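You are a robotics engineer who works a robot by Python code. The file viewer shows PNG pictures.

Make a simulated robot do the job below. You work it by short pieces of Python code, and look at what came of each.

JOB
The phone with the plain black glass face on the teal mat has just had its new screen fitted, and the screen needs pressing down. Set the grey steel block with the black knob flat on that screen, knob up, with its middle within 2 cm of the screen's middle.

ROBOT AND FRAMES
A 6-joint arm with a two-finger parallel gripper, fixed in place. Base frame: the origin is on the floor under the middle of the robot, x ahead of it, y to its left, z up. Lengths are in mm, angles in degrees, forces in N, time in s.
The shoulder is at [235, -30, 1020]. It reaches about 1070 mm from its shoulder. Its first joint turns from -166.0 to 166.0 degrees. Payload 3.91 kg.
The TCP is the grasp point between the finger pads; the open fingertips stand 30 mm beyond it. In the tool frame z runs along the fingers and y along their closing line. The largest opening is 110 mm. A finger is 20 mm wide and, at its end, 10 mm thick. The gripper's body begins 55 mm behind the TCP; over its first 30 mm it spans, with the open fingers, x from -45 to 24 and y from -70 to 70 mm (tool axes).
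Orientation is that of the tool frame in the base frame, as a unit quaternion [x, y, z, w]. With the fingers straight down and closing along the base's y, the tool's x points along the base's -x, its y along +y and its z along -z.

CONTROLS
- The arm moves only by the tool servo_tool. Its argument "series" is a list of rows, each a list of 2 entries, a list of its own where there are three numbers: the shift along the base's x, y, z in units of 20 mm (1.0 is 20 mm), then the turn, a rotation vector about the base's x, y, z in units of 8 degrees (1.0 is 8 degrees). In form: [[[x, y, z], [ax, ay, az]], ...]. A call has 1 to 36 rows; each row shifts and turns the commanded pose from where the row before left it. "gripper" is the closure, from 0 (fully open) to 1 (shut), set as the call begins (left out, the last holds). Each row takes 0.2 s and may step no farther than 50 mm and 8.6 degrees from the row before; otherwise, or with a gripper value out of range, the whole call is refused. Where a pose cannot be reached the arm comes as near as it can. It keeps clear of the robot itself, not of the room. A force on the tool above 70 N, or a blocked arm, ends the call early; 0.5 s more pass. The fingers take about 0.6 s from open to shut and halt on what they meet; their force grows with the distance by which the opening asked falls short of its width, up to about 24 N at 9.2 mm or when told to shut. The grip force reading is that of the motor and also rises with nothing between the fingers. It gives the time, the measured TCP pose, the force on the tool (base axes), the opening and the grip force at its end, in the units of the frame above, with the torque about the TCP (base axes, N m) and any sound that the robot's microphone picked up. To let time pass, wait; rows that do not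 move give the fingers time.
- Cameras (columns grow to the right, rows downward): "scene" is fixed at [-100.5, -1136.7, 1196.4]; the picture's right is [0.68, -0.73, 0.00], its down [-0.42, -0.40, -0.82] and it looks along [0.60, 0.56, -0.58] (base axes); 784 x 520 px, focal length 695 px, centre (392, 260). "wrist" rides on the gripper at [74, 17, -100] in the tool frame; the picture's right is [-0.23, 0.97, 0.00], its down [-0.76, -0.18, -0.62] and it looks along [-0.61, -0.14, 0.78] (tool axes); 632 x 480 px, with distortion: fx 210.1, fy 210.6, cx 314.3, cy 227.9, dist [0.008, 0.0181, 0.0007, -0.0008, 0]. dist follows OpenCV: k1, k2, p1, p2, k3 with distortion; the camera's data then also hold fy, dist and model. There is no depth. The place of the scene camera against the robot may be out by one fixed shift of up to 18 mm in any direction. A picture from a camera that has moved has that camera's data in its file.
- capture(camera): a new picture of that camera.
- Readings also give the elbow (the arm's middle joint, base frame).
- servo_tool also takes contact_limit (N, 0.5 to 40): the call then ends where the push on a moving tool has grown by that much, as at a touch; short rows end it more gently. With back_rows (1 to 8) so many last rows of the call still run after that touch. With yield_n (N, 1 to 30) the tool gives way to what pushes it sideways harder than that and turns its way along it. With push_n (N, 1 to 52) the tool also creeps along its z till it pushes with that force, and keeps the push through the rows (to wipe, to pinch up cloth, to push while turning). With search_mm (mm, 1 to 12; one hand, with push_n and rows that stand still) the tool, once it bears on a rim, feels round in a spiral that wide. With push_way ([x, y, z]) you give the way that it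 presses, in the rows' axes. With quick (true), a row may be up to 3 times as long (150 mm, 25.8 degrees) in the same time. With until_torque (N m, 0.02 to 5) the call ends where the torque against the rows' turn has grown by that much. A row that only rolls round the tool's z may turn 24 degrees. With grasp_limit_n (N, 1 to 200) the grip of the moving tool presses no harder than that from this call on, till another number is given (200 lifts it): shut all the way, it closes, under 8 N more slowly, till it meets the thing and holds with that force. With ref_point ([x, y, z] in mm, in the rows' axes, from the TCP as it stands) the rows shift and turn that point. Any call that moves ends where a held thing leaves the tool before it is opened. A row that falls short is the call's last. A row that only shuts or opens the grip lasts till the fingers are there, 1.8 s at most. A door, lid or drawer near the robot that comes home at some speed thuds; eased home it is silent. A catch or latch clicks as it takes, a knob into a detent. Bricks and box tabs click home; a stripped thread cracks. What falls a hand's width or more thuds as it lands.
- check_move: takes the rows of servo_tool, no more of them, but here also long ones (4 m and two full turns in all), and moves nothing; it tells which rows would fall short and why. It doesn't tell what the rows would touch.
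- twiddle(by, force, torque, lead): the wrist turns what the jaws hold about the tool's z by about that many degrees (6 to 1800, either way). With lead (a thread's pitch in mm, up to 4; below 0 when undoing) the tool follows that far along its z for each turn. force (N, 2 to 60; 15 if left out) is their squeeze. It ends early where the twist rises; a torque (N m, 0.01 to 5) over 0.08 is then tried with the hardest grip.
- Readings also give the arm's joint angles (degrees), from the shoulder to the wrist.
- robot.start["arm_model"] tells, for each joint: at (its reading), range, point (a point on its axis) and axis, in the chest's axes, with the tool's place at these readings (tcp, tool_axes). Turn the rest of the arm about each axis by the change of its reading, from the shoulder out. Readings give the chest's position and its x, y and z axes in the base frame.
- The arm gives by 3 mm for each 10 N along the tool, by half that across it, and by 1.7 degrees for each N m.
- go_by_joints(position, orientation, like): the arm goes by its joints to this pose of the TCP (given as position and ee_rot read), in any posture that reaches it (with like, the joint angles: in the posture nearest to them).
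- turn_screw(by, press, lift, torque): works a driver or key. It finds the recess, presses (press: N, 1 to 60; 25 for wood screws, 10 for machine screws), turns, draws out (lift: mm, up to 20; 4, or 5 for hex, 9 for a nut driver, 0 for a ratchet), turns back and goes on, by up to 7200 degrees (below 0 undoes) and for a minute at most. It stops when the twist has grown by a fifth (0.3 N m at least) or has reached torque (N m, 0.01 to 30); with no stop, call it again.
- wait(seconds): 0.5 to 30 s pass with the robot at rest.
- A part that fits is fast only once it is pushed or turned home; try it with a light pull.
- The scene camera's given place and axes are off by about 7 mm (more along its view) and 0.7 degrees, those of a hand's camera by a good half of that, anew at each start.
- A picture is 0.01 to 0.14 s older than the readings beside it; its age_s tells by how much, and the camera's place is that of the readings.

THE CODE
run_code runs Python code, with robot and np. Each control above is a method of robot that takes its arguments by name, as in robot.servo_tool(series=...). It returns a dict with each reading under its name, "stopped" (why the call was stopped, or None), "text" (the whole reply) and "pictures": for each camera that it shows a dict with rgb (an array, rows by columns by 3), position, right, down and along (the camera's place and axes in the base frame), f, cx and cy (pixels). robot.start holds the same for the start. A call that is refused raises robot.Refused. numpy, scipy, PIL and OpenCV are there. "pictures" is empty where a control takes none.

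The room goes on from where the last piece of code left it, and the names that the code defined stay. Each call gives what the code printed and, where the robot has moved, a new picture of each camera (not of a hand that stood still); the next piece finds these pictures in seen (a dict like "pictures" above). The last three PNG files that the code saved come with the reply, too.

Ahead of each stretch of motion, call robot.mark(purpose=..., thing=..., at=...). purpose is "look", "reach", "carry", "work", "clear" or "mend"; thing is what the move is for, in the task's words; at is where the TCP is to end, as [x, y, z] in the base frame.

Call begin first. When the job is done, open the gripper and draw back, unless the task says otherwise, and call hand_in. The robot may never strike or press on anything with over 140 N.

Request:
begin()

```text
The code runs in /workdir/runs/start0.
t: 0.0
position: [483.2, -419.8, 895.4]
ee_rot: [0.0, 1.0, -0.001, -0.001]
force: [0.5, -0.1, -0.6]
moment: [0.02, 0.01, 0.04]
width: 110.0
gripper_force: 0.1
joint angles: [57.4, 17.3, 0.0, 125.4, -0.2, 37.2, -57.2]
elbow: [326.9, -170.8, 1416.7]
chest position: [235.2, 0.1, 1020.0]
chest axes: [[1.0, 0.0, -0.0001], [0.0, 1.0, 0.0001], [0.0001, -0.0001, 1.0]]
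at 0 s; pictures: scene, wrist
```

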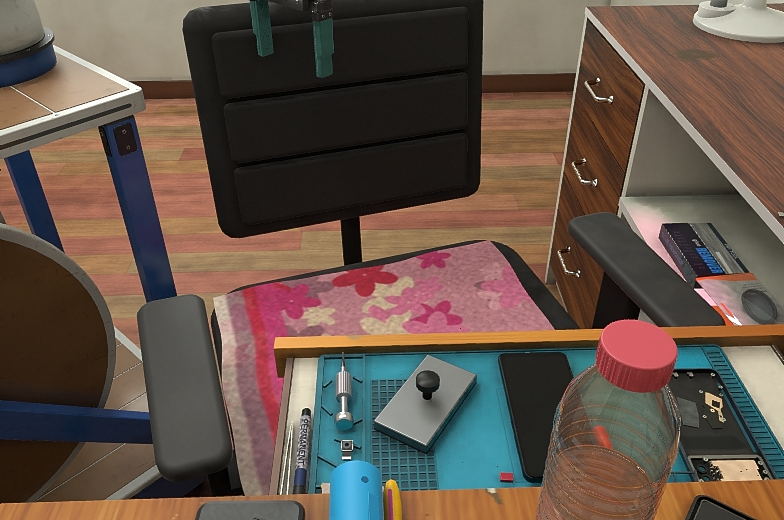

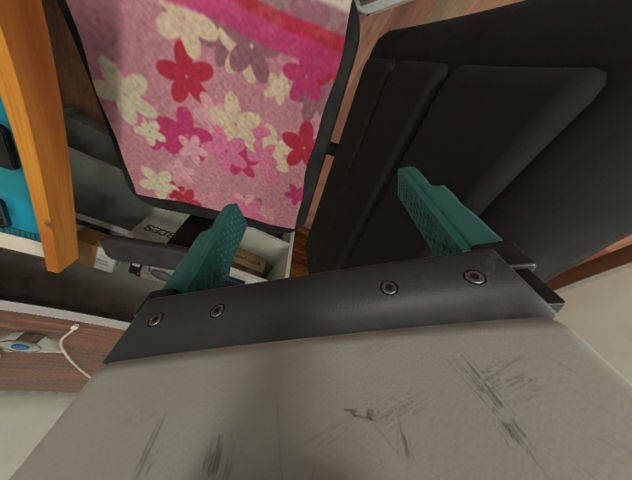

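```python
from PIL import Image
import cv2
s=robot.start
for k,v in s.items():
    if k not in('pictures',): print(k,':',v)
for n,p in s['pictures'].items():
    print(n,{k:v for k,v in p.items() if k!='rgb'})
im=Image.fromarray(s['pictures']['scene']['rgb'])
im.crop((260,300,784,520)).resize((1572,660),Image.LANCZOS).save('a.png')
im.resize((1568,1040),Image.LANCZOS).save('b.png')
Image.fromarray(s['pictures']['wrist']['rgb']).resize((1264,960),Image.LANCZOS).save('c.png')
```

```text
stopped : None
text : t: 0.0
position: [483.2, -419.8, 895.4]
ee_rot: [0.0, 1.0, -0.001, -0.001]
force: [0.5, -0.1, -0.6]
moment: [0.02, 0.01, 0.04]
width: 110.0
gripper_force: 0.1
joint angles: [57.4, 17.3, 0.0, 125.4, -0.2, 37.2, -57.2]
elbow: [326.9, -170.8, 1416.7]
chest position: [235.2, 0.1, 1020.0]
chest axes: [[1.0, 0.0, -0.0001], [0.0, 1.0, 0.0001], [0.0001, -0.0001, 1.0]]
t : 0.0
position : [483.2, -419.8, 895.4]
ee_rot : [0.0, 1.0, -0.001, -0.001]
force : [0.5, -0.1, -0.6]
moment : [0.02, 0.01, 0.04]
width : 110.0
gripper_force : 0.1
joint angles : [57.4, 17.3, 0.0, 125.4, -0.2, 37.2, -57.2]
elbow : [326.9, -170.8, 1416.7]
chest position : [235.2, 0.1, 1020.0]
chest axes : [[1.0, 0.0, -0.0001], [0.0, 1.0, 0.0001], [0.0001, -0.0001, 1.0]]
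arm_model : {'at': [57.39, 17.34, 0.0, 125.39, -0.18, 37.22, -57.2], 'range': [[-164.0, 164.0], [-84.0, 118.0], [0.0, 0.0], [2.0, 147.0], [-164.0, 164.0], [-115.0, 115.0], [-172.0, 172.0]], 'point': [[-0.1, -29.9, -149.9], [-0.1, -29.9, 0.1], [20.6, -62.3, 123.2], [90.2, -171.1, 398.2], [152.9, -269.1, 313.8], [248.4, -418.3, 81.2], [248.3, -418.4, 11.2]], 'axis': [[0.0001, -0.0001, -1.0], [0.8424, 0.5389, 0.0], [0.0, 0.0, 0.0], [0.8424, 0.5389, 0.0], [0.3265, -0.5102, -0.7957], [0.841, 0.5411, -0.0019], [-0.001, -0.0019, -1.0]], 'slides': [False, False, False, False, False, False, False], 'tcp': [248.1, -418.7, -123.8], 'tool_axes': [[-1.0, 0.0007, 0.001], [0.0007, 1.0, -0.0019], [-0.001, -0.0019, -1.0]]}
scene {'position': array([ -100.5, -1136.7,  1196.4]), 'right': array([ 0.6842, -0.7293,  0.    ]), 'down': array([-0.421 , -0.395 , -0.8166]), 'along': array([ 0.5955,  0.5587, -0.5772]), 'f': 694.9, 'cx': 392.0, 'cy': 260.0, 'age_s': 0.035}
wrist {'position': array([ 410.3, -401.6,  995.5]), 'right': array([ 2.272e-01,  9.739e-01, -5.000e-04]), 'down': array([ 0.7625, -0.1775,  0.6222]), 'along': array([ 0.6059, -0.1417, -0.7828]), 'f': 210.1, 'cx': 314.3, 'cy': 227.9, 'fy': 210.6, 'dist': array([ 0.008 ,  0.0181,  0.0007, -0.0008,  0.    ]), 'model': 'radial', 'age_s': 0.03}
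at 0 s; pictures: a.png, b.png, c.png
```

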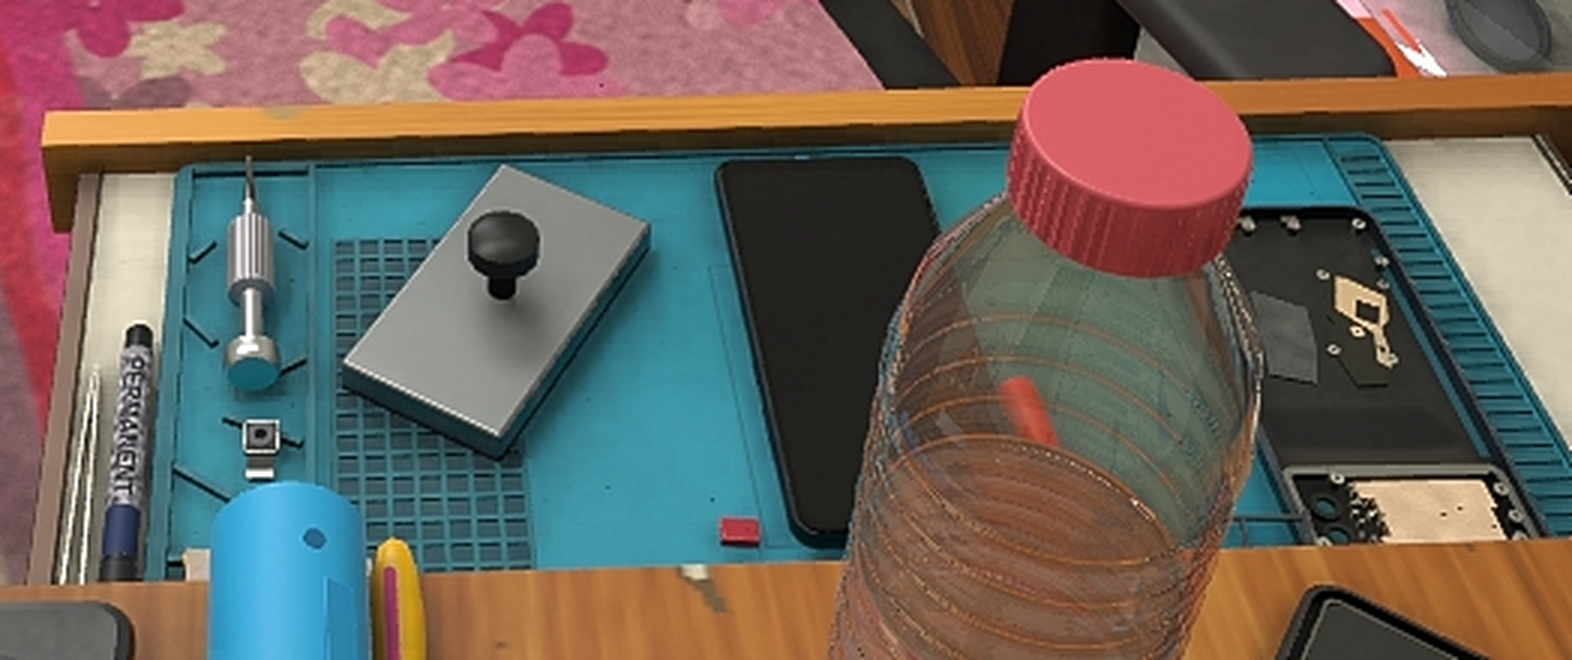

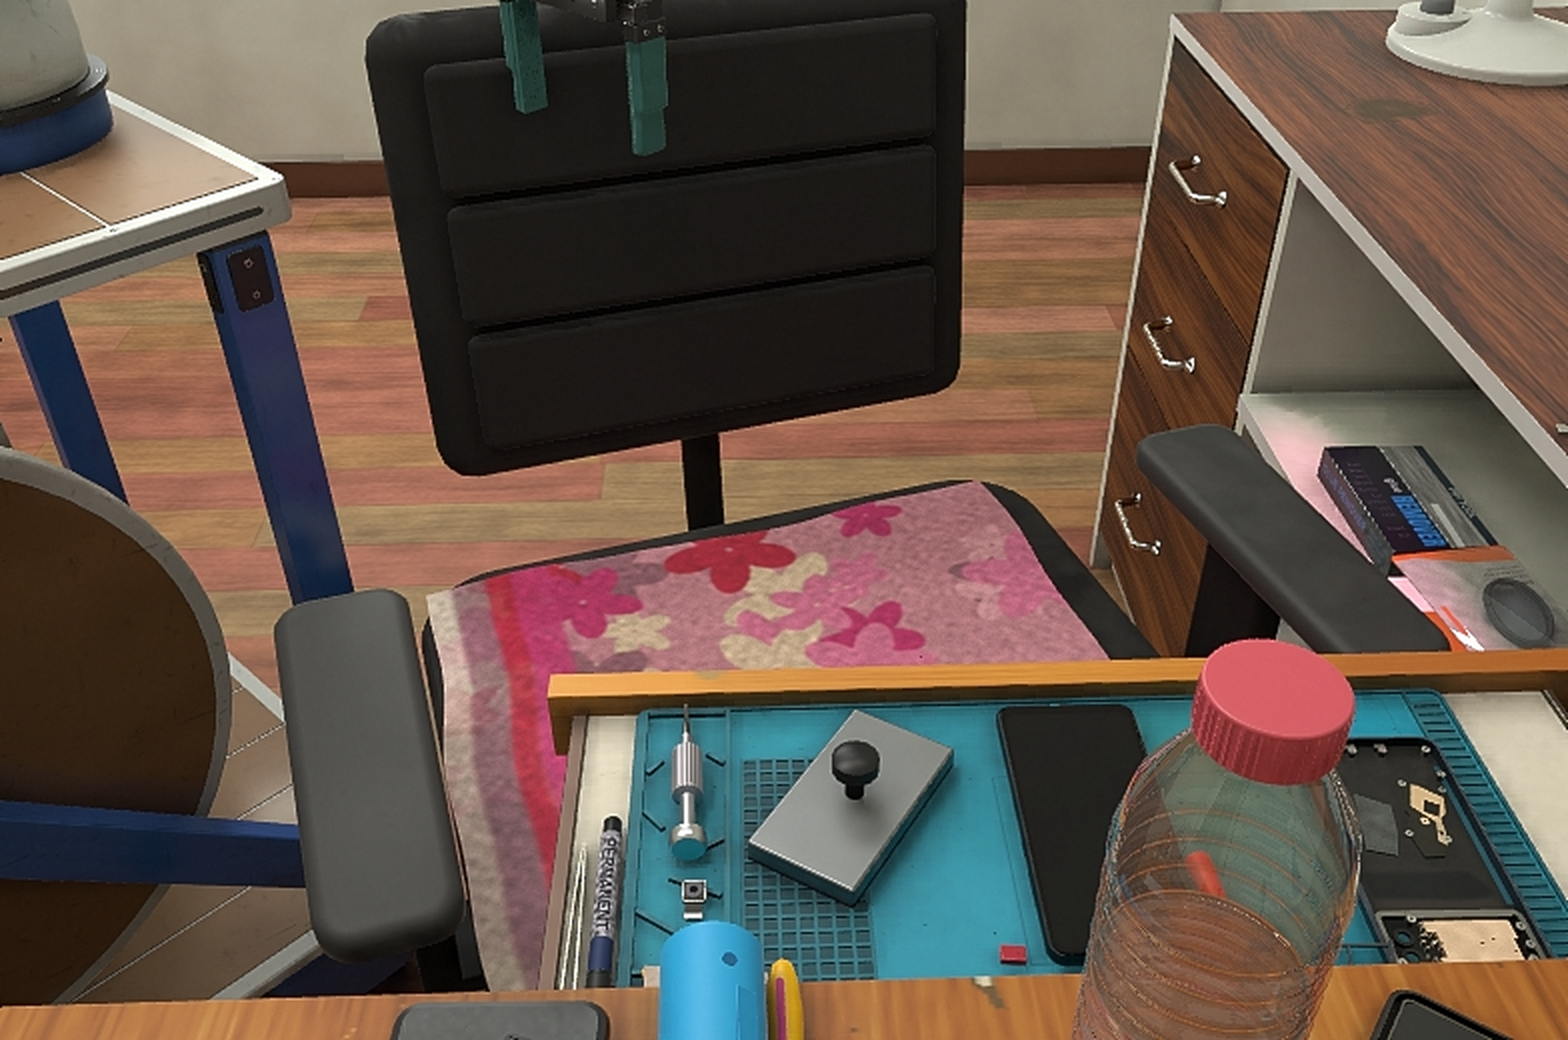

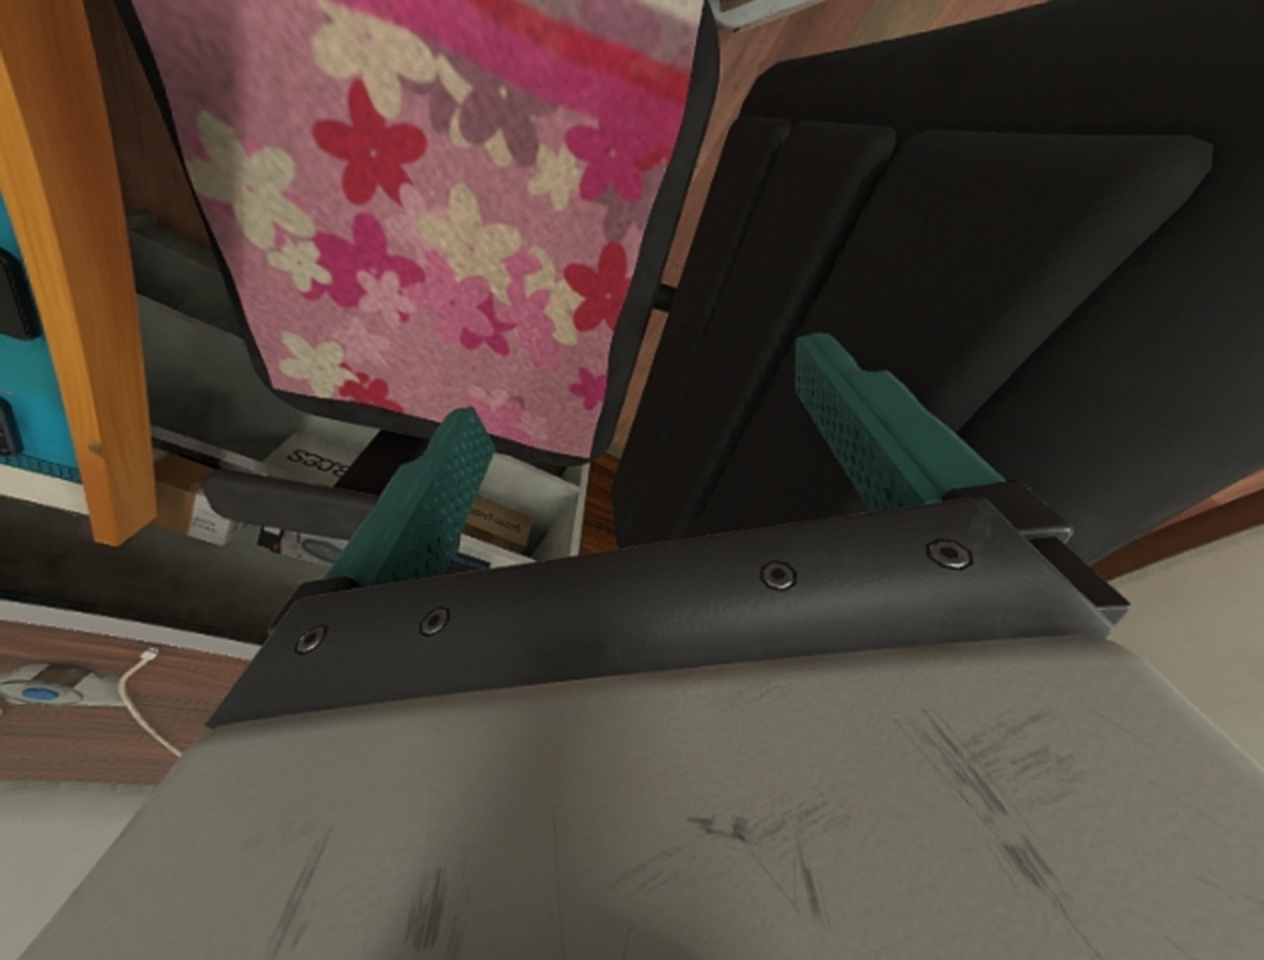

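```python
from scipy.spatial.transform import Rotation as R
def ray(p,u,v):
    if 'dist' in p and p['dist'] is not None:
        K=np.array([[p['f'],0,p['cx']],[0,p.get('fy',p['f']),p['cy']],[0,0,1.]])
        x,y=cv2.undistortPointsIter(np.array([[[u,v]]],float),K,np.array(p['dist'],float),None,None,(3,100,1e-9))[0,0]
    else:
        x,y=(u-p['cx'])/p['f'],(v-p['cy'])/p['f']
    d=np.array(p['along'])+x*np.array(p['right'])+y*np.array(p['down'])
    return np.array(p['position'],float),d/np.linalg.norm(d)
def proj(p,X):
    X=np.atleast_2d(np.array(X,float))-p['position']
    c=np.stack([X@p['right'],X@p['down'],X@p['along']],1)
    K=np.array([[p['f'],0,p['cx']],[0,p.get('fy',p['f']),p['cy']],[0,0,1.]])
    d=np.array(p.get('dist',np.zeros(5)),float)
    return cv2.projectPoints(c,np.zeros(3),np.zeros(3),K,d)[0][:,0]
def onz(p,u,v,z):
    o,d=ray(p,u,v); return o+d*(z-o[2])/d[2]
def tri(obs):
    A=np.zeros((3,3));b=np.zeros(3);rs=[]
    for p,u,v in obs:
        o,d=ray(p,u,v);M=np.eye(3)-np.outer(d,d);A+=M;b+=M@o;rs.append((o,M))
    X=np.linalg.solve(A,b)
    return X.round(1),[round(float(np.linalg.norm(M@(X-o))),1) for o,M in rs]
def zoom(p,box,k,name,grid=True):
    from PIL import ImageDraw
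    im=Image.fromarray(p['rgb']).crop(box).resize(((box[2]-box[0])*k,(box[3]-box[1])*k),Image.BICUBIC)
    im.save(name)
S0=s['pictures']['scene'];W0=s['pictures']['wrist']
print('red flower',tri([(S0,365,275),(W0,304,147)]))
print('mat corner',tri([(S0,719,345),(W0,40,241)]))
print('phone corner',tri([(S0,565,352),(W0,17,168)]))
print('phone2 corner',tri([(S0,716,369),(W0,7,227)]))
print('fingertips',proj(S0,[[483.2,-419.8+60,865.4],[483.2,-419.8-60,865.4]]))
zoom(W0,(0,80,120,300),6,'a.png')
zoom(S0,(230,0,360,100),8,'b.png')
zoom(S0,(360,340,600,500),6,'c.png')
```

```text
red flower (array([ 555.9, -459.8,  500.2]), [1.0, 1.0])
mat corner (array([  576.2, -1005.3,   664.7]), [2.1, 2.1])
phone corner (array([ 448.2, -884.4,  664.4]), [1.8, 1.8])
phone2 corner (array([  535.5, -1018.5,   665.4]), [1.8, 1.8])
fingertips [[272.53354478  58.31080687]
 [330.83970689  79.74962834]]
at 0 s; pictures: a.png, b.png, c.png
```

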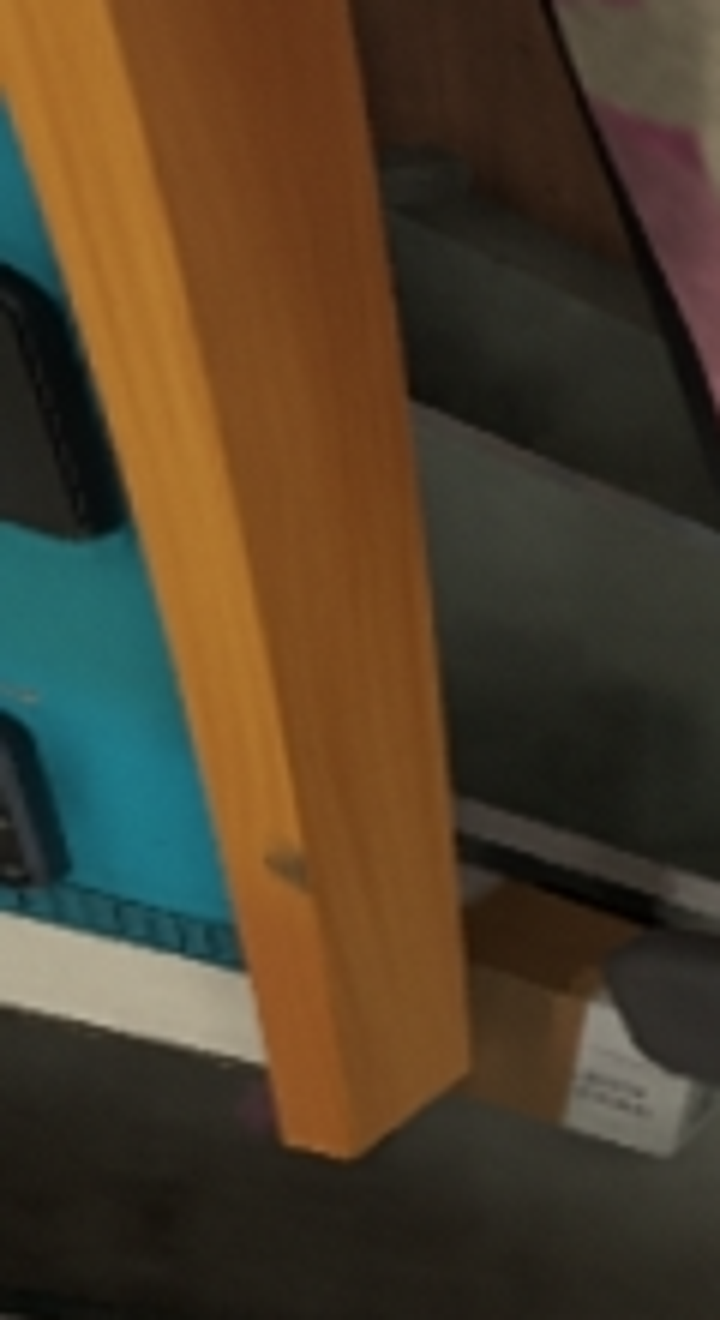

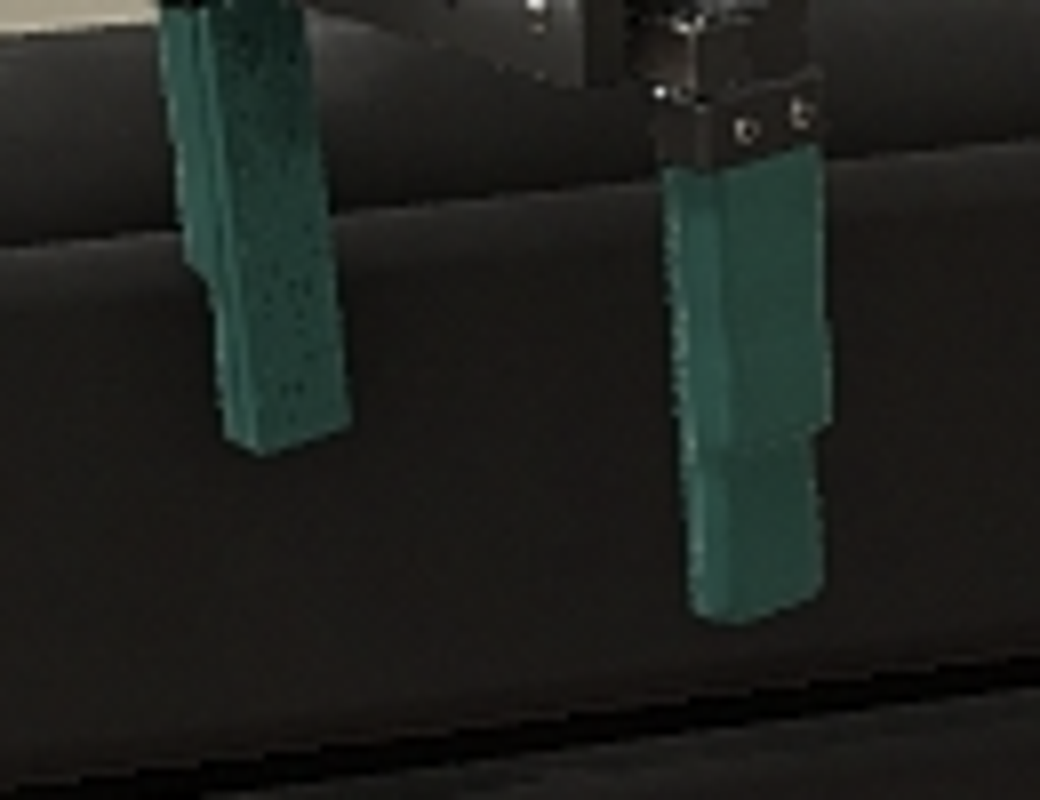

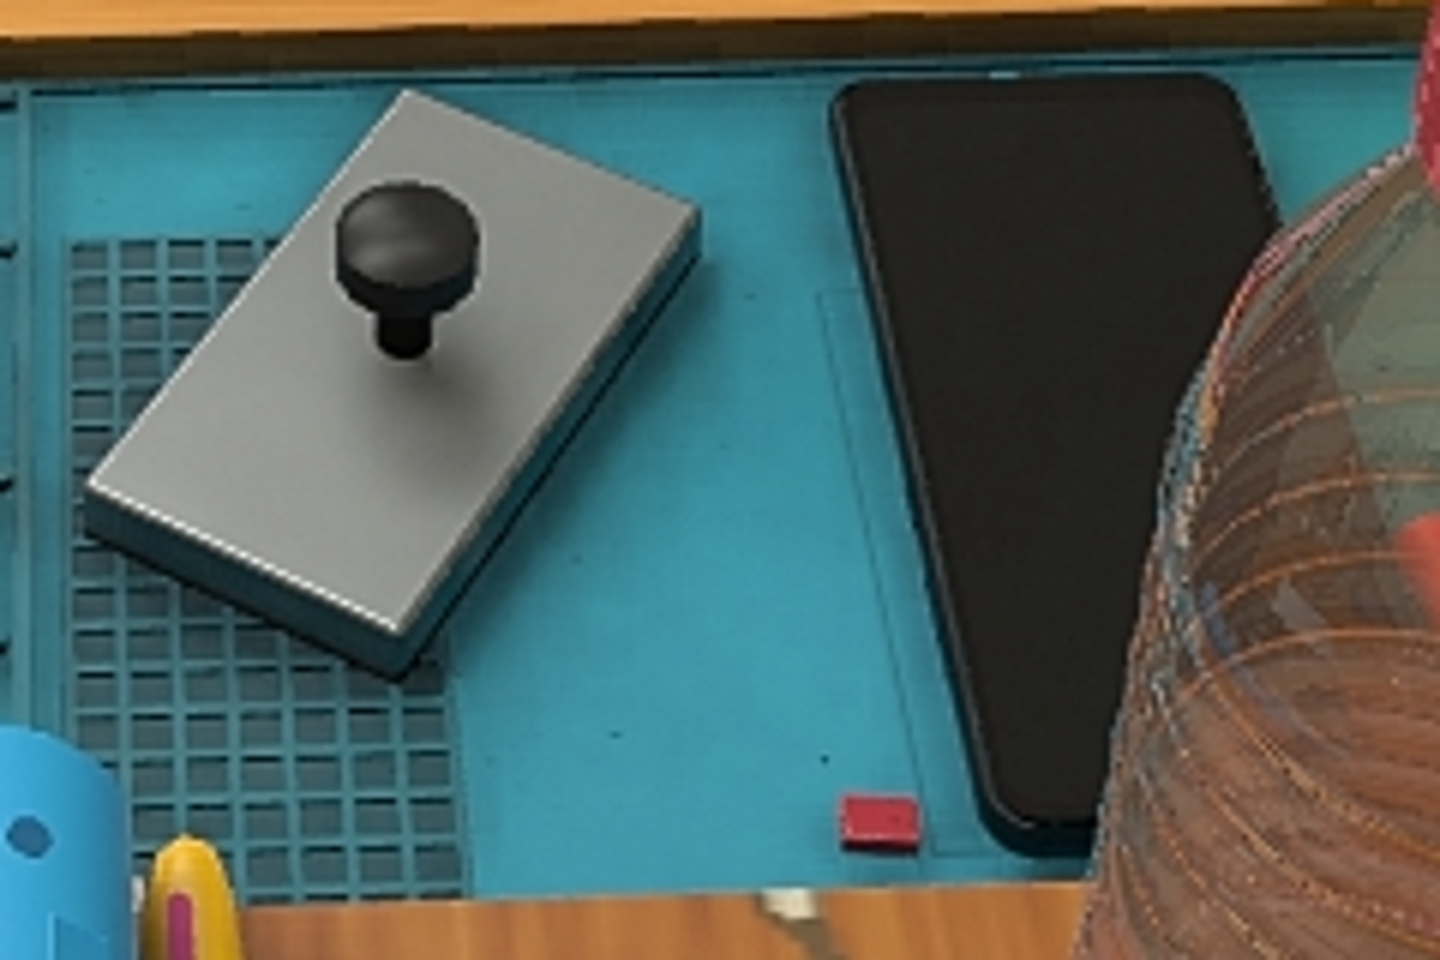

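```python
np.set_printoptions(precision=1,suppress=True)
def c6(u,v): return (360+u/6-.5+1/12,340+v/6-.5+1/12)
for off in [(0,0),(6.5,4)]:
  print('off',off)
  f=lambda u,v,z:onz(S0,u+off[0],v+off[1],z)
  print('tri',tri([(S0,565+off[0],352+off[1]),(W0,14,168)]),tri([(S0,716+off[0],369+off[1]),(W0,7,227)]))
  B=np.array([f(*c6(*q),675) for q in [(405,89),(699,207),(399,634),(86,485)]])
  print('block',B,B.mean(0),[np.linalg.norm(B[i]-B[(i+1)%4]).round(1) for i in range(4)])
  d=(B[0]-B[3]+B[1]-B[2]);print('long dir',np.degrees(np.arctan2(d[1],d[0])))
  print('stem base',f(*c6(404,340),675))
  for z in(695,700,705,710,715): print('knob top',z,f(*c6(408,233),z), np.linalg.norm(f(*c6(336,240),z)-f(*c6(480,240),z)))
  for z in (665,662,660,657): print('block bottom',z,f(*c6(398,683),z))
  P=np.array([f(*c6(*q),668) for q in [(823,80),(1228,71),(992,828)]])
  print('phone',P,(P[1]+P[2])/2,np.linalg.norm(P[0]-P[1]),np.linalg.norm(P[0]-P[2]))
  d=P[0]-P[2];print('long dir',np.degrees(np.arctan2(d[1],d[0])))
  for z in (740,760,780):
    print('desk edge',z,f(0,503,z),f(400,491,z),f(784,479,z))
  print('drawer front',f(276,338,690),f(784,325,690))
  for z in (900,950,980,1000,1030): print('cap',z,f(638,342,z),np.linalg.norm(f(601,340,z)-f(677,345,z)))
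```

```text
off (0, 0)
tri (array([ 447. , -885.3,  666.1]), [1.4, 1.4]) (array([  535.5, -1018.5,   665.4]), [1.8, 1.8])
block [[ 333.5 -781.9  675. ]
 [ 346.1 -839.4  675. ]
 [ 238.5 -862.8  675. ]
 [ 226.7 -805.4  675. ]] [ 286.2 -822.4  675. ] [np.float64(58.8), np.float64(110.1), np.float64(58.5), np.float64(109.4)]
long dir 12.334589260050622
stem base [ 286.6 -822.3  675. ]
knob top 695 [ 290.6 -818.9  695. ] 24.127712176596518
knob top 700 [ 286.7 -822.1  700. ] 23.887108744440624
knob top 705 [ 282.8 -825.2  705. ] 23.646505312284773
knob top 710 [ 278.9 -828.4  710. ] 23.405901880128756
knob top 715 [ 275.  -831.6  715. ] 23.165298447972944
block bottom 665 [ 237.5 -863.8  665. ]
block bottom 662 [ 239.4 -862.2  662. ]
block bottom 660 [ 240.7 -861.2  660. ]
block bottom 657 [ 242.6 -859.7  657. ]
phone [[ 394.  -831.9  668. ]
 [ 447.3 -885.1  668. ]
 [ 276.7 -949.2  668. ]] [ 362.  -917.2  668. ] 75.30863655721528 165.9056969613969
long dir 45.006171167553134
desk edge 740 [ -67.5 -696.6  740. ] [ 148.7 -911.4  740. ] [  363.7 -1124.2   740. ]
desk edge 760 [ -69.  -715.9  760. ] [ 137.8 -921.2  760. ] [  343.3 -1124.8   760. ]
desk edge 780 [ -70.4 -735.2  780. ] [ 126.9 -931.1  780. ] [  323.  -1125.3   780. ]
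drawer front [ 228.1 -655.1  690. ] [  629.4 -1051.2   690. ]
cap 900 [  246.3 -1025.    900. ] 46.95969247864468
cap 950 [  187.8 -1043.8   950. ] 39.038016959305004
cap 980 [  152.7 -1055.1   980. ] 34.2850116477015
cap 1000 [  129.3 -1062.7  1000. ] 31.11634143996567
cap 1030 [   94.2 -1074.   1030. ] 26.363336128362114
off (6.5, 4)
tri (array([ 448.4, -892.2,  662.5]), [2.7, 2.7]) (array([  537.3, -1025.4,   662.2]), [2.4, 2.4])
block [[ 333.6 -791.2  675. ]
 [ 346.  -847.9  675. ]
 [ 239.1 -870.3  675. ]
 [ 227.4 -813.6  675. ]] [ 286.5 -830.8  675. ] [np.float64(58.1), np.float64(109.2), np.float64(57.9), np.float64(108.5)]
long dir 11.86456498151846
stem base [ 286.9 -830.7  675. ]
knob top 695 [ 290.8 -827.3  695. ] 23.97072314531792
knob top 700 [ 286.9 -830.4  700. ] 23.731685220055457
knob top 705 [ 283.  -833.5  705. ] 23.492647294793038
knob top 710 [ 279.1 -836.6  710. ] 23.253609369530416
knob top 715 [ 275.2 -839.6  715. ] 23.01457144426804
block bottom 665 [ 238.2 -871.3  665. ]
block bottom 662 [ 240.1 -869.8  662. ]
block bottom 660 [ 241.3 -868.9  660. ]
block bottom 657 [ 243.3 -867.4  657. ]
phone [[ 393.7 -840.9  668. ]
 [ 446.6 -893.8  668. ]
 [ 277.1 -956.   668. ]] [ 361.8 -924.9  668. ] 74.810841380296 163.82161856223757
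long dir 44.62968990792023
desk edge 740 [ -65.6 -703.8  740. ] [ 149.5 -917.5  740. ] [  363.2 -1129.2   740. ]
desk edge 760 [ -67.1 -722.7  760. ] [ 138.5 -927.1  760. ] [  342.9 -1129.6   760. ]
desk edge 780 [ -68.7 -741.7  780. ] [ 127.6 -936.7  780. ] [  322.6 -1129.9   780. ]
drawer front [ 228.8 -665.3  690. ] [  627.3 -1058.8   690. ]
cap 900 [  245.6 -1029.7   900. ] 46.60544871546686
cap 950 [  187.2 -1047.8   950. ] 38.743530915961664
cap 980 [  152.2 -1058.6   980. ] 34.026380236258696
cap 1000 [  128.8 -1065.8  1000. ] 30.88161311645656
cap 1030 [   93.8 -1076.6  1030. ] 26.16446243675339
at 0 s; pictures: none, as the robot has not moved
```

```python
def Rdown(yaw): return R.from_euler('z',yaw,degrees=True)*R.from_quat([0,1,0,0])
cmd={'p':np.array(s['position'],float),'R':R.from_quat(s['ee_rot'])}
def rows_path(pts,rots):
    rows=[];p=cmd['p'];r=cmd['R']
    for q,rr in zip(pts,rots):
        rows.append([((q-p)/20).tolist(),((rr*r.inv()).as_rotvec(degrees=True)/8).tolist()]);p=q;r=rr
    return rows
def line(p,yaw,n):
    p=np.array(p,float);t=np.arange(1,n+1)/n;e=(1-np.cos(np.pi*t))/2
    rv=(Rdown(yaw)*cmd['R'].inv()).as_rotvec()
    return [cmd['p']+(p-cmd['p'])*k for k in e],[R.from_rotvec(rv*k)*cmd['R'] for k in e]
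def run(pts,rots,**kw):
    r=robot.servo_tool(series=rows_path(pts,rots),**kw)
    if r['stopped']: cmd['p']=np.array(r['position'],float);cmd['R']=R.from_quat(r['ee_rot'])
    else: cmd['p']=pts[-1];cmd['R']=rots[-1]
    print(r['text']);return r
pts,rots=line([286,-826,790],0,18)
print(robot.check_move(series=rows_path(pts,rots))['text'])
robot.mark(purpose='reach',thing='grey steel block with the black knob',at=[286,-826,790])
r=run(pts,rots,gripper=0.45)
```

```text
every row is in reach
t: 4.0
position: [285.2, -824.9, 789.5]
ee_rot: [0.0, 1.0, 0.0, -0.001]
force: [0.7, -1.0, 0.1]
moment: [0.02, 0.02, 0.0]
width: 60.9
gripper_force: 0.1
joint angles: [86.3, 63.5, 0.0, 56.5, -0.1, 60.0, -86.2]
elbow: [261.9, -432.2, 1174.1]
joints allow a turn about the tool's z of: [250.0, -80.0]
chest position: [235.2, 0.0, 1020.0]
chest axes: [[1.0, 0.0, -0.0001], [0.0, 1.0, 0.0002], [0.0001, -0.0002, 1.0]]
at 4 s; pictures: scene, wrist
```

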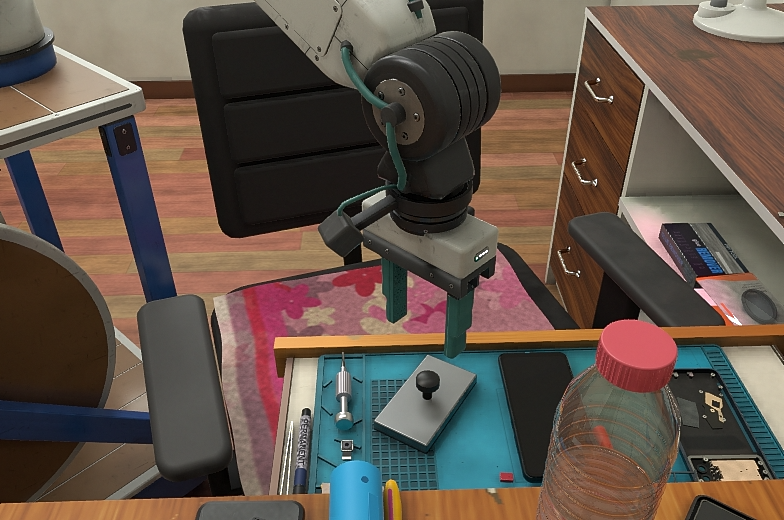

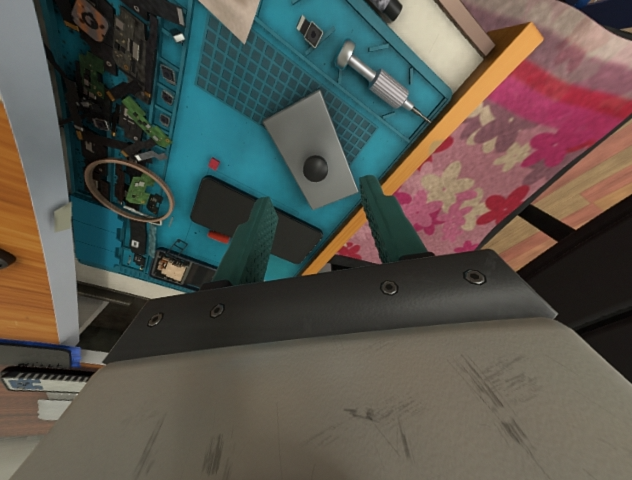

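```python
S1=seen['scene'];W1=seen['wrist']
zoom(W1,(250,80,390,220),8,'a.png')
zoom(W1,(175,150,335,280),8,'b.png')
zoom(S1,(360,270,500,460),6,'c.png')
```

```text
at 4 s; pictures: a.png, b.png, c.png
```

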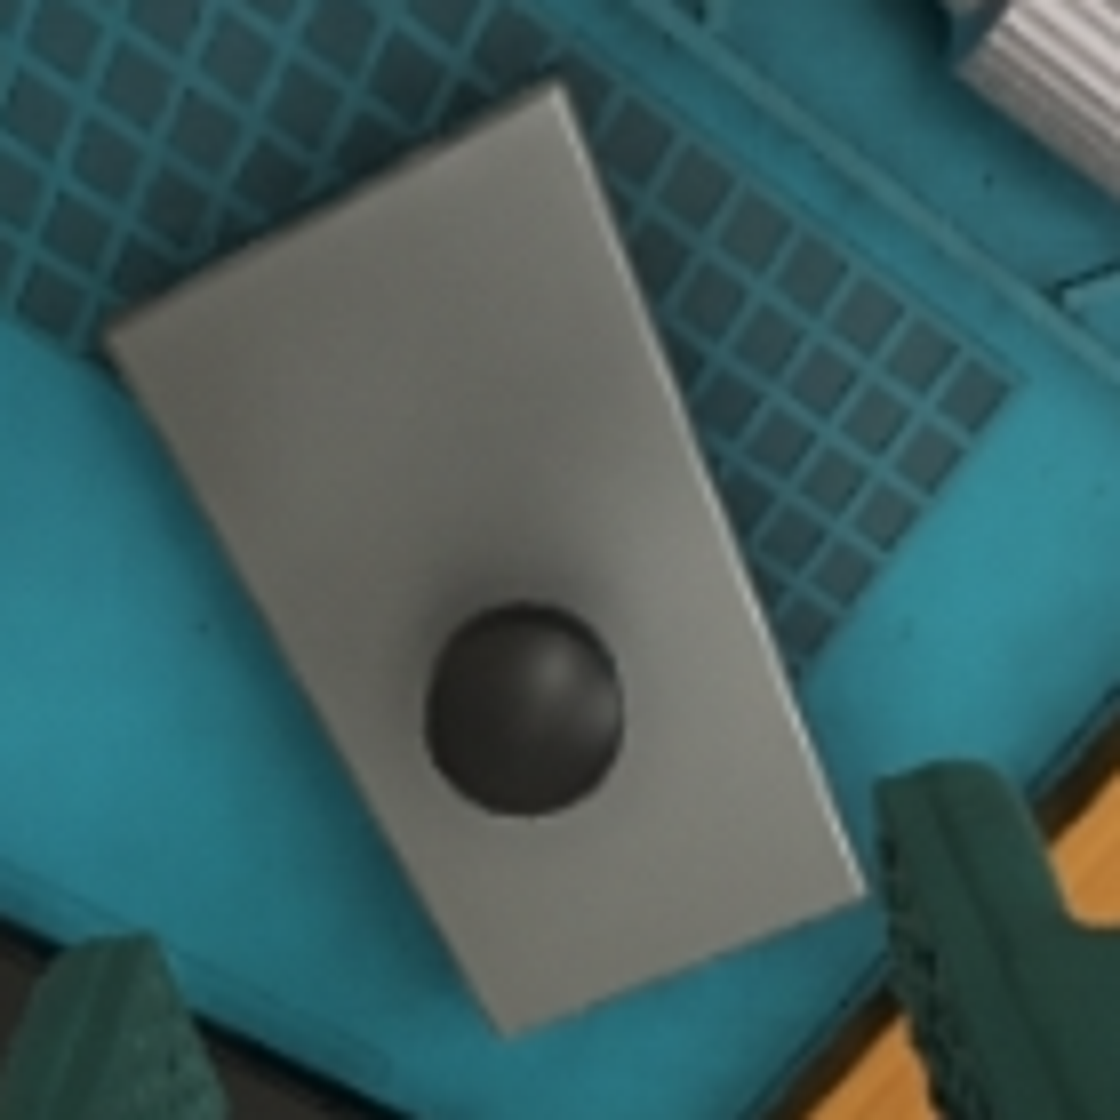

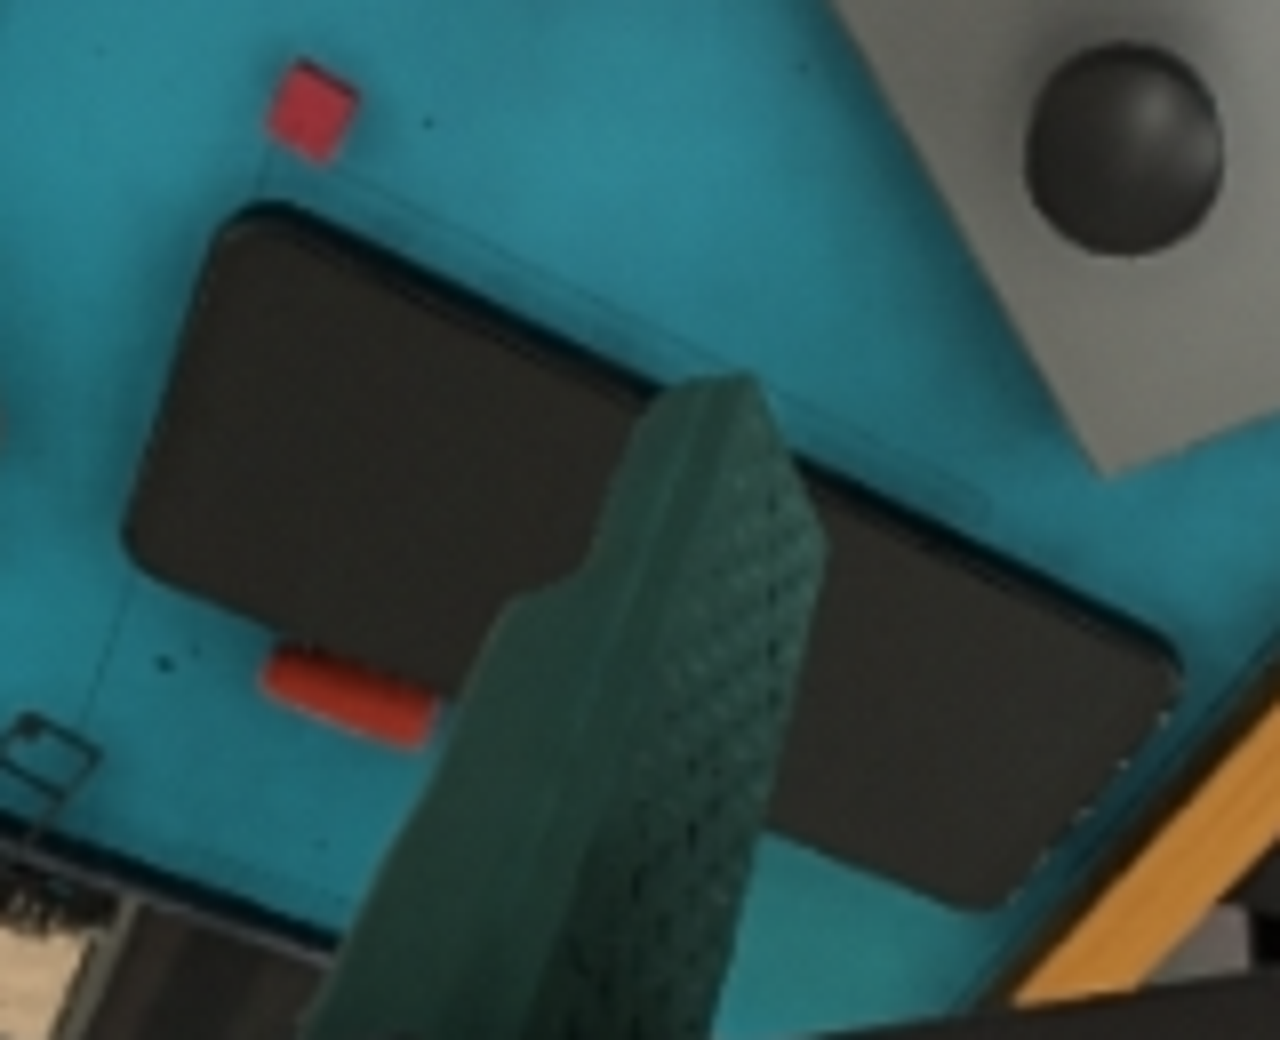

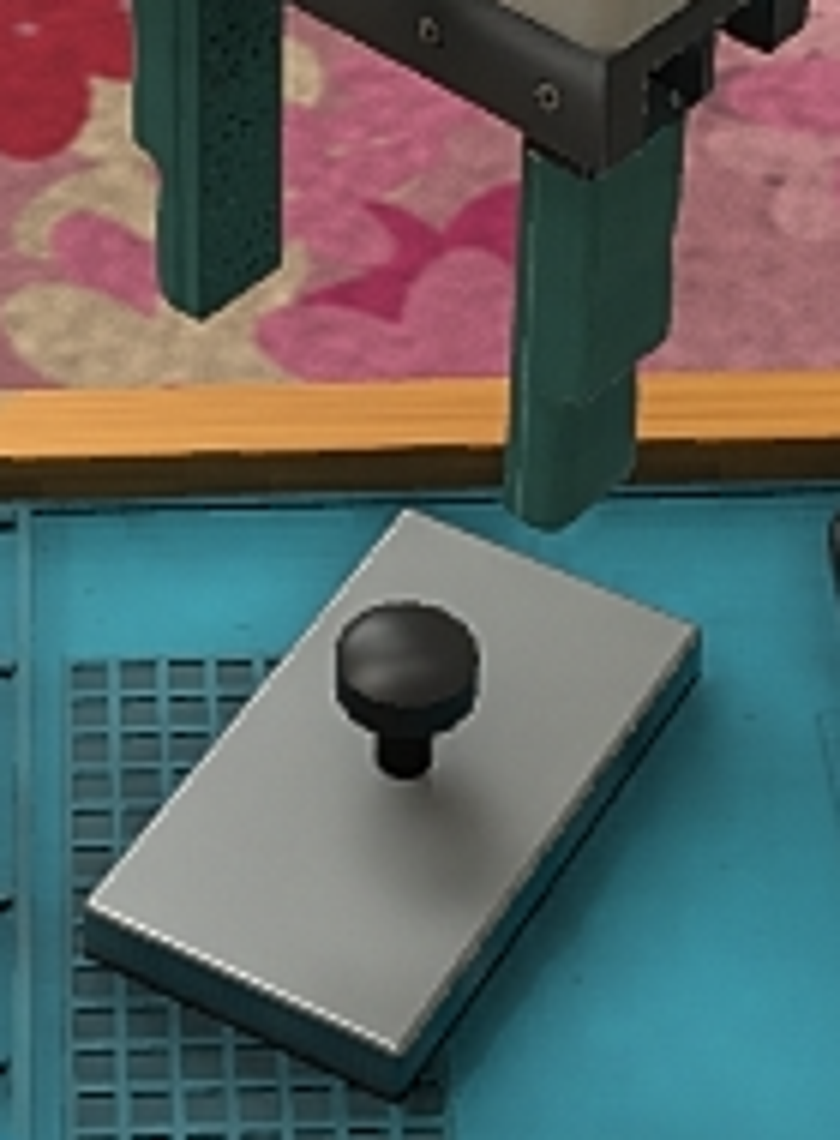

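```python
from scipy.optimize import least_squares
def px(box,k): return lambda u,v:(box[0]+(u+.5)/k-.5,box[1]+(v+.5)/k-.5)
a=px((250,80),8);b=px((175,150),8);c=px((360,270),6);d0=px((230,0),8)
pairs={'b0':(c6(405,89),a(868,895)),'b1':(c6(699,207),a(508,1040)),'b2':(c6(399,634),a(104,340)),'b3':(c6(86,485),a(560,82)),
 'knob':(c6(408,238),a(524,714)),'red':(c6(880,818),b(312,116)),'speck':(c6(825,760),b(429,122)),'speck2':(c6(616,735),b(101,50)),'grid':(c6(66,238),a(1025,380)),
 'front':((275.5,338),(533,22))}
for k,(p,q) in pairs.items(): print(k,tri([(S0,*p),(W1,*q)]))
T1=np.array(r['position']);R1=R.from_quat(r['ee_rot']);T0=np.array(s['position']);R0=R.from_quat(s['ee_rot'])
# fingertip corners (tool frame)
ft=[(T1+R1.apply([10,30.5,30]),c(200,321)),(T1+R1.apply([-10,30.5,30]),c(282,268)),(T1+R1.apply([10,-30.5,30]),c(505,510)),
    (T0+R0.apply([10,55,30]),d0(262,457)),(T0+R0.apply([-10,55,30]),d0(352,425)),(T0+R0.apply([10,-55,30]),d0(692,607))]
for X,q in ft: print(proj(S0,X)[0],np.array(q))
fw=[(T1+R1.apply([10,30.5,30]),a(876,778)),(T1+R1.apply([10,-30.5,30]),b(752,372)),(T1+R1.apply([-10,-30.5,30]),b(828,535))]
for X,q in fw: print('w',proj(W1,X)[0],np.array(q))
for z in(670,675,680):
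  Bw=np.array([onz(W1,*pairs['b%d'%i][1],z) for i in range(4)]);print(z,Bw.mean(0),[np.linalg.norm(Bw[i]-Bw[(i+1)%4]).round(1) for i in range(4)],onz(W1,*pairs['knob'][1],z+25))
  d=(Bw[0]-Bw[3]+Bw[1]-Bw[2]);print('long dir',np.degrees(np.arctan2(d[1],d[0])))
```

```text
b0 (array([ 333.9, -784.5,  678.5]), [2.8, 2.8])
b1 (array([ 347.5, -840.2,  676.8]), [2.3, 2.3])
b2 (array([ 243.2, -863.1,  673.1]), [3.5, 3.5])
b3 (array([ 231.3, -805.3,  671.8]), [3.2, 3.2])
knob (array([ 288.3, -823.6,  700.5]), [2.6, 2.6])
red (array([ 272.6, -934.7,  663.8]), [2.8, 2.8])
speck (array([ 277.7, -920.9,  660.9]), [2.8, 2.8])
speck2 (array([ 237.8, -918.6,  711.5]), [13.9, 13.9])
grid (array([ 276.5, -755.3,  661.2]), [2.8, 2.8])
front (array([ 231.5, -654.4,  684.2]), [4.0, 4.0])
[399.7 326. ] [392.9 323.1]
[413.5 316.3] [406.6 314.2]
[448.9 356.1] [443.8 354.6]
[269.1  61. ] [262.3  56.7]
[280.4  57.5] [273.6  52.7]
[322.5  80.8] [316.1  75.4]
w [354.8 172.5] [359.1 176.8]
w [267.6 191.3] [268.6 196.1]
w [277.2 214.2] [278.1 216.4]
670 [ 294.3 -825.   670. ] [np.float64(58.9), np.float64(110.5), np.float64(59.9), np.float64(110.3)] [ 293.1 -825.3  695. ]
long dir 12.270125485517557
675 [ 292.4 -824.6  675. ] [np.float64(57.6), np.float64(108.0), np.float64(58.6), np.float64(107.8)] [ 291.  -824.8  700. ]
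long dir 12.270125485517536
680 [ 290.6 -824.2  680. ] [np.float64(56.3), np.float64(105.5), np.float64(57.2), np.float64(105.3)] [ 289.  -824.3  705. ]
long dir 12.270125485517571
at 4 s; pictures: none, as the robot has not moved
```

```python
def adj(p,dx,dr):
    q=dict(p);Q=R.from_rotvec(dr,degrees=True)
    q['position']=np.array(p['position'])+dx
    for k in('right','down','along'): q[k]=Q.apply(np.array(p[k]))
    return q
keys=[k for k in pairs if k not in('speck2','front')]
X0=np.array([tri([(S0,*pairs[k][0]),(W1,*pairs[k][1])])[0] for k in keys])
def cams(x): return adj(S0,x[0:3],x[3:6]),adj(W1,R1.apply(x[6:9]),R1.apply(x[9:12]))
def res(x):
    Sc,Wc=cams(x);X=x[12:].reshape(-1,3)
    e=[x[0:3]/6,x[3:6]/.5,x[6:9]/3,x[9:12]/.3]
    e.append(((proj(Sc,X)-np.array([pairs[k][0] for k in keys]))/.6).ravel())
    e.append(((proj(Wc,X)-np.array([pairs[k][1] for k in keys]))/.6).ravel())
    for P_,q in ft: e.append((proj(Sc,P_)[0]-q)/1.)
    for P_,q in fw: e.append((proj(Wc,P_)[0]-q)/1.5)
    return np.concatenate(e)
o=least_squares(res,np.r_[np.zeros(12),X0.ravel()]);xx=o.x
print(np.round(xx[:12],2).tolist(),o.cost)
for k,X in zip(keys,xx[12:].reshape(-1,3)): print(k,X)
Sc,Wc=cams(xx)
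Bx=xx[12:].reshape(-1,3)[:4];print(Bx.mean(0));d=(Bx[0]-Bx[3]+Bx[1]-Bx[2]);print('long dir',np.degrees(np.arctan2(d[1],d[0])))
def isect(p1,p2,p3,p4):
    h=lambda p:np.r_[p,1.];x=np.cross(np.cross(h(p1),h(p2)),np.cross(h(p3),h(p4)));return x[:2]/x[2]
L1=(b(300,232),b(1150,655));L2=(b(1165,720),b(1030,885));L3=(b(950,908),b(160,583));L4=(b(130,515),b(210,255))
cw=[isect(*L1,*L2),isect(*L2,*L3),isect(*L3,*L4),isect(*L4,*L1)]
for q,w in zip([(823,80),(1228,71),(992,828)],[cw[0],cw[1],cw[3]]): print('phone',tri([(Sc,*c6(*q)),(Wc,*w)]))
for z in(665,668,671):
  Pw=np.array([onz(Wc,*w,z) for w in cw]);d=Pw[0]-Pw[3]+Pw[1]-Pw[2]
  print(z,Pw.mean(0),[np.linalg.norm(Pw[i]-Pw[(i+1)%4]).round(1) for i in range(4)],np.degrees(np.arctan2(d[1],d[0])))
print('red',onz(Wc,*b(265,668),665),onz(Wc,*b(430,722),665))
```

```text
[6.65, 1.25, -3.2, -0.25, 0.18, -0.23, 1.23, -1.04, 3.28, 0.03, -0.01, 0.16] 6.692910449302951
b0 [ 337.9 -786.5  671.5]
b1 [ 351.  -843.   670.6]
b2 [ 244.4 -865.9  670.6]
b3 [ 232.4 -808.6  670.5]
knob [ 290.4 -826.4  696.1]
red [ 273.6 -937.6  661. ]
speck [ 278.8 -923.8  657.9]
grid [ 277.5 -758.8  659.2]
[ 291.4 -826.   670.8]
long dir 11.988317348250185
phone (array([ 395.7, -837.9,  667.2]), [0.3, 0.3])
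phone (array([ 450.5, -889.7,  665.1]), [0.3, 0.3])
phone (array([ 280.4, -952.6,  665.3]), [0.3, 0.3])
665 [ 365.6 -921.5  665. ] [np.float64(74.1), np.float64(165.2), np.float64(74.9), np.float64(164.1)] 44.326428430056275
668 [ 363.5 -920.   668. ] [np.float64(73.1), np.float64(162.9), np.float64(73.9), np.float64(161.9)] 44.32642843005627
671 [ 361.5 -918.5  671. ] [np.float64(72.1), np.float64(160.7), np.float64(72.9), np.float64(159.7)] 44.32642843005627
red [ 358.6 -993.7  665. ] [ 376.4 -972.2  665. ]
at 4 s; pictures: none, as the robot has not moved
```

```python
robot.mark(purpose='reach',thing='grey steel block with the black knob',at=[290.5,-826,709])
r=run(*line([291,-826.5,709.5],0,8))
```

```text
t: 6.0
position: [289.8, -825.1, 710.5]
ee_rot: [0.0, 1.0, -0.001, -0.001]
force: [0.5, 0.3, 0.0]
moment: [-0.01, 0.01, -0.03]
width: 60.9
gripper_force: 0.0
joint angles: [86.0, 70.6, 0.0, 53.9, -0.1, 55.4, -85.9]
elbow: [263.4, -445.6, 1125.4]
joints allow a turn about the tool's z of: [250.0, -80.0]
chest position: [235.2, 0.0, 1020.0]
chest axes: [[1.0, 0.0, -0.0001], [0.0, 1.0, 0.0002], [0.0001, -0.0002, 1.0]]
at 6 s; pictures: scene, wrist
```

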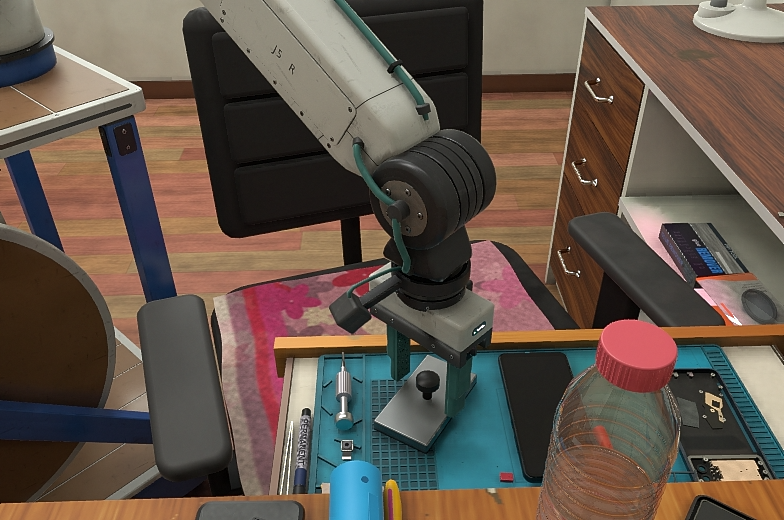

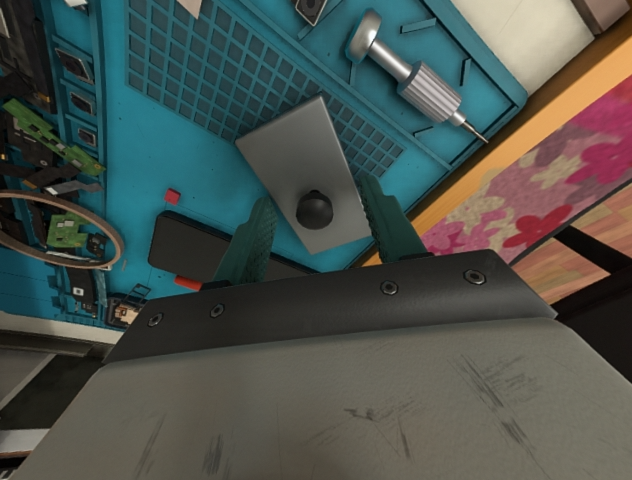

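```python
def wcam(p,r):
    Q=R.from_quat(r['ee_rot']);return adj(p,Q.apply(xx[6:9]),Q.apply(xx[9:12]))
r2=r;S2=seen['scene'];W2=wcam(seen['wrist'],r)
print(proj(W2,xx[12:].reshape(-1,3)))
print(tri([(Sc,*pairs['knob'][0]),(Wc,*pairs['knob'][1]),(W2,314.5,211.5)]))
zoom(W2,(220,85,400,265),6,'a.png')
zoom(S2,(360,330,500,460),7,'c.png')
```

```text
[[373.1 233.1]
 [311.6 253.7]
 [235.9 143. ]
 [321.1  96.6]
 [313.9 213.2]
 [172.7 197.2]
 [194.  197.5]
 [404.6 149.5]]
(array([ 290.5, -826.1,  695.4]), [0.7, 0.2, 0.7])
at 6 s; pictures: a.png, c.png
```

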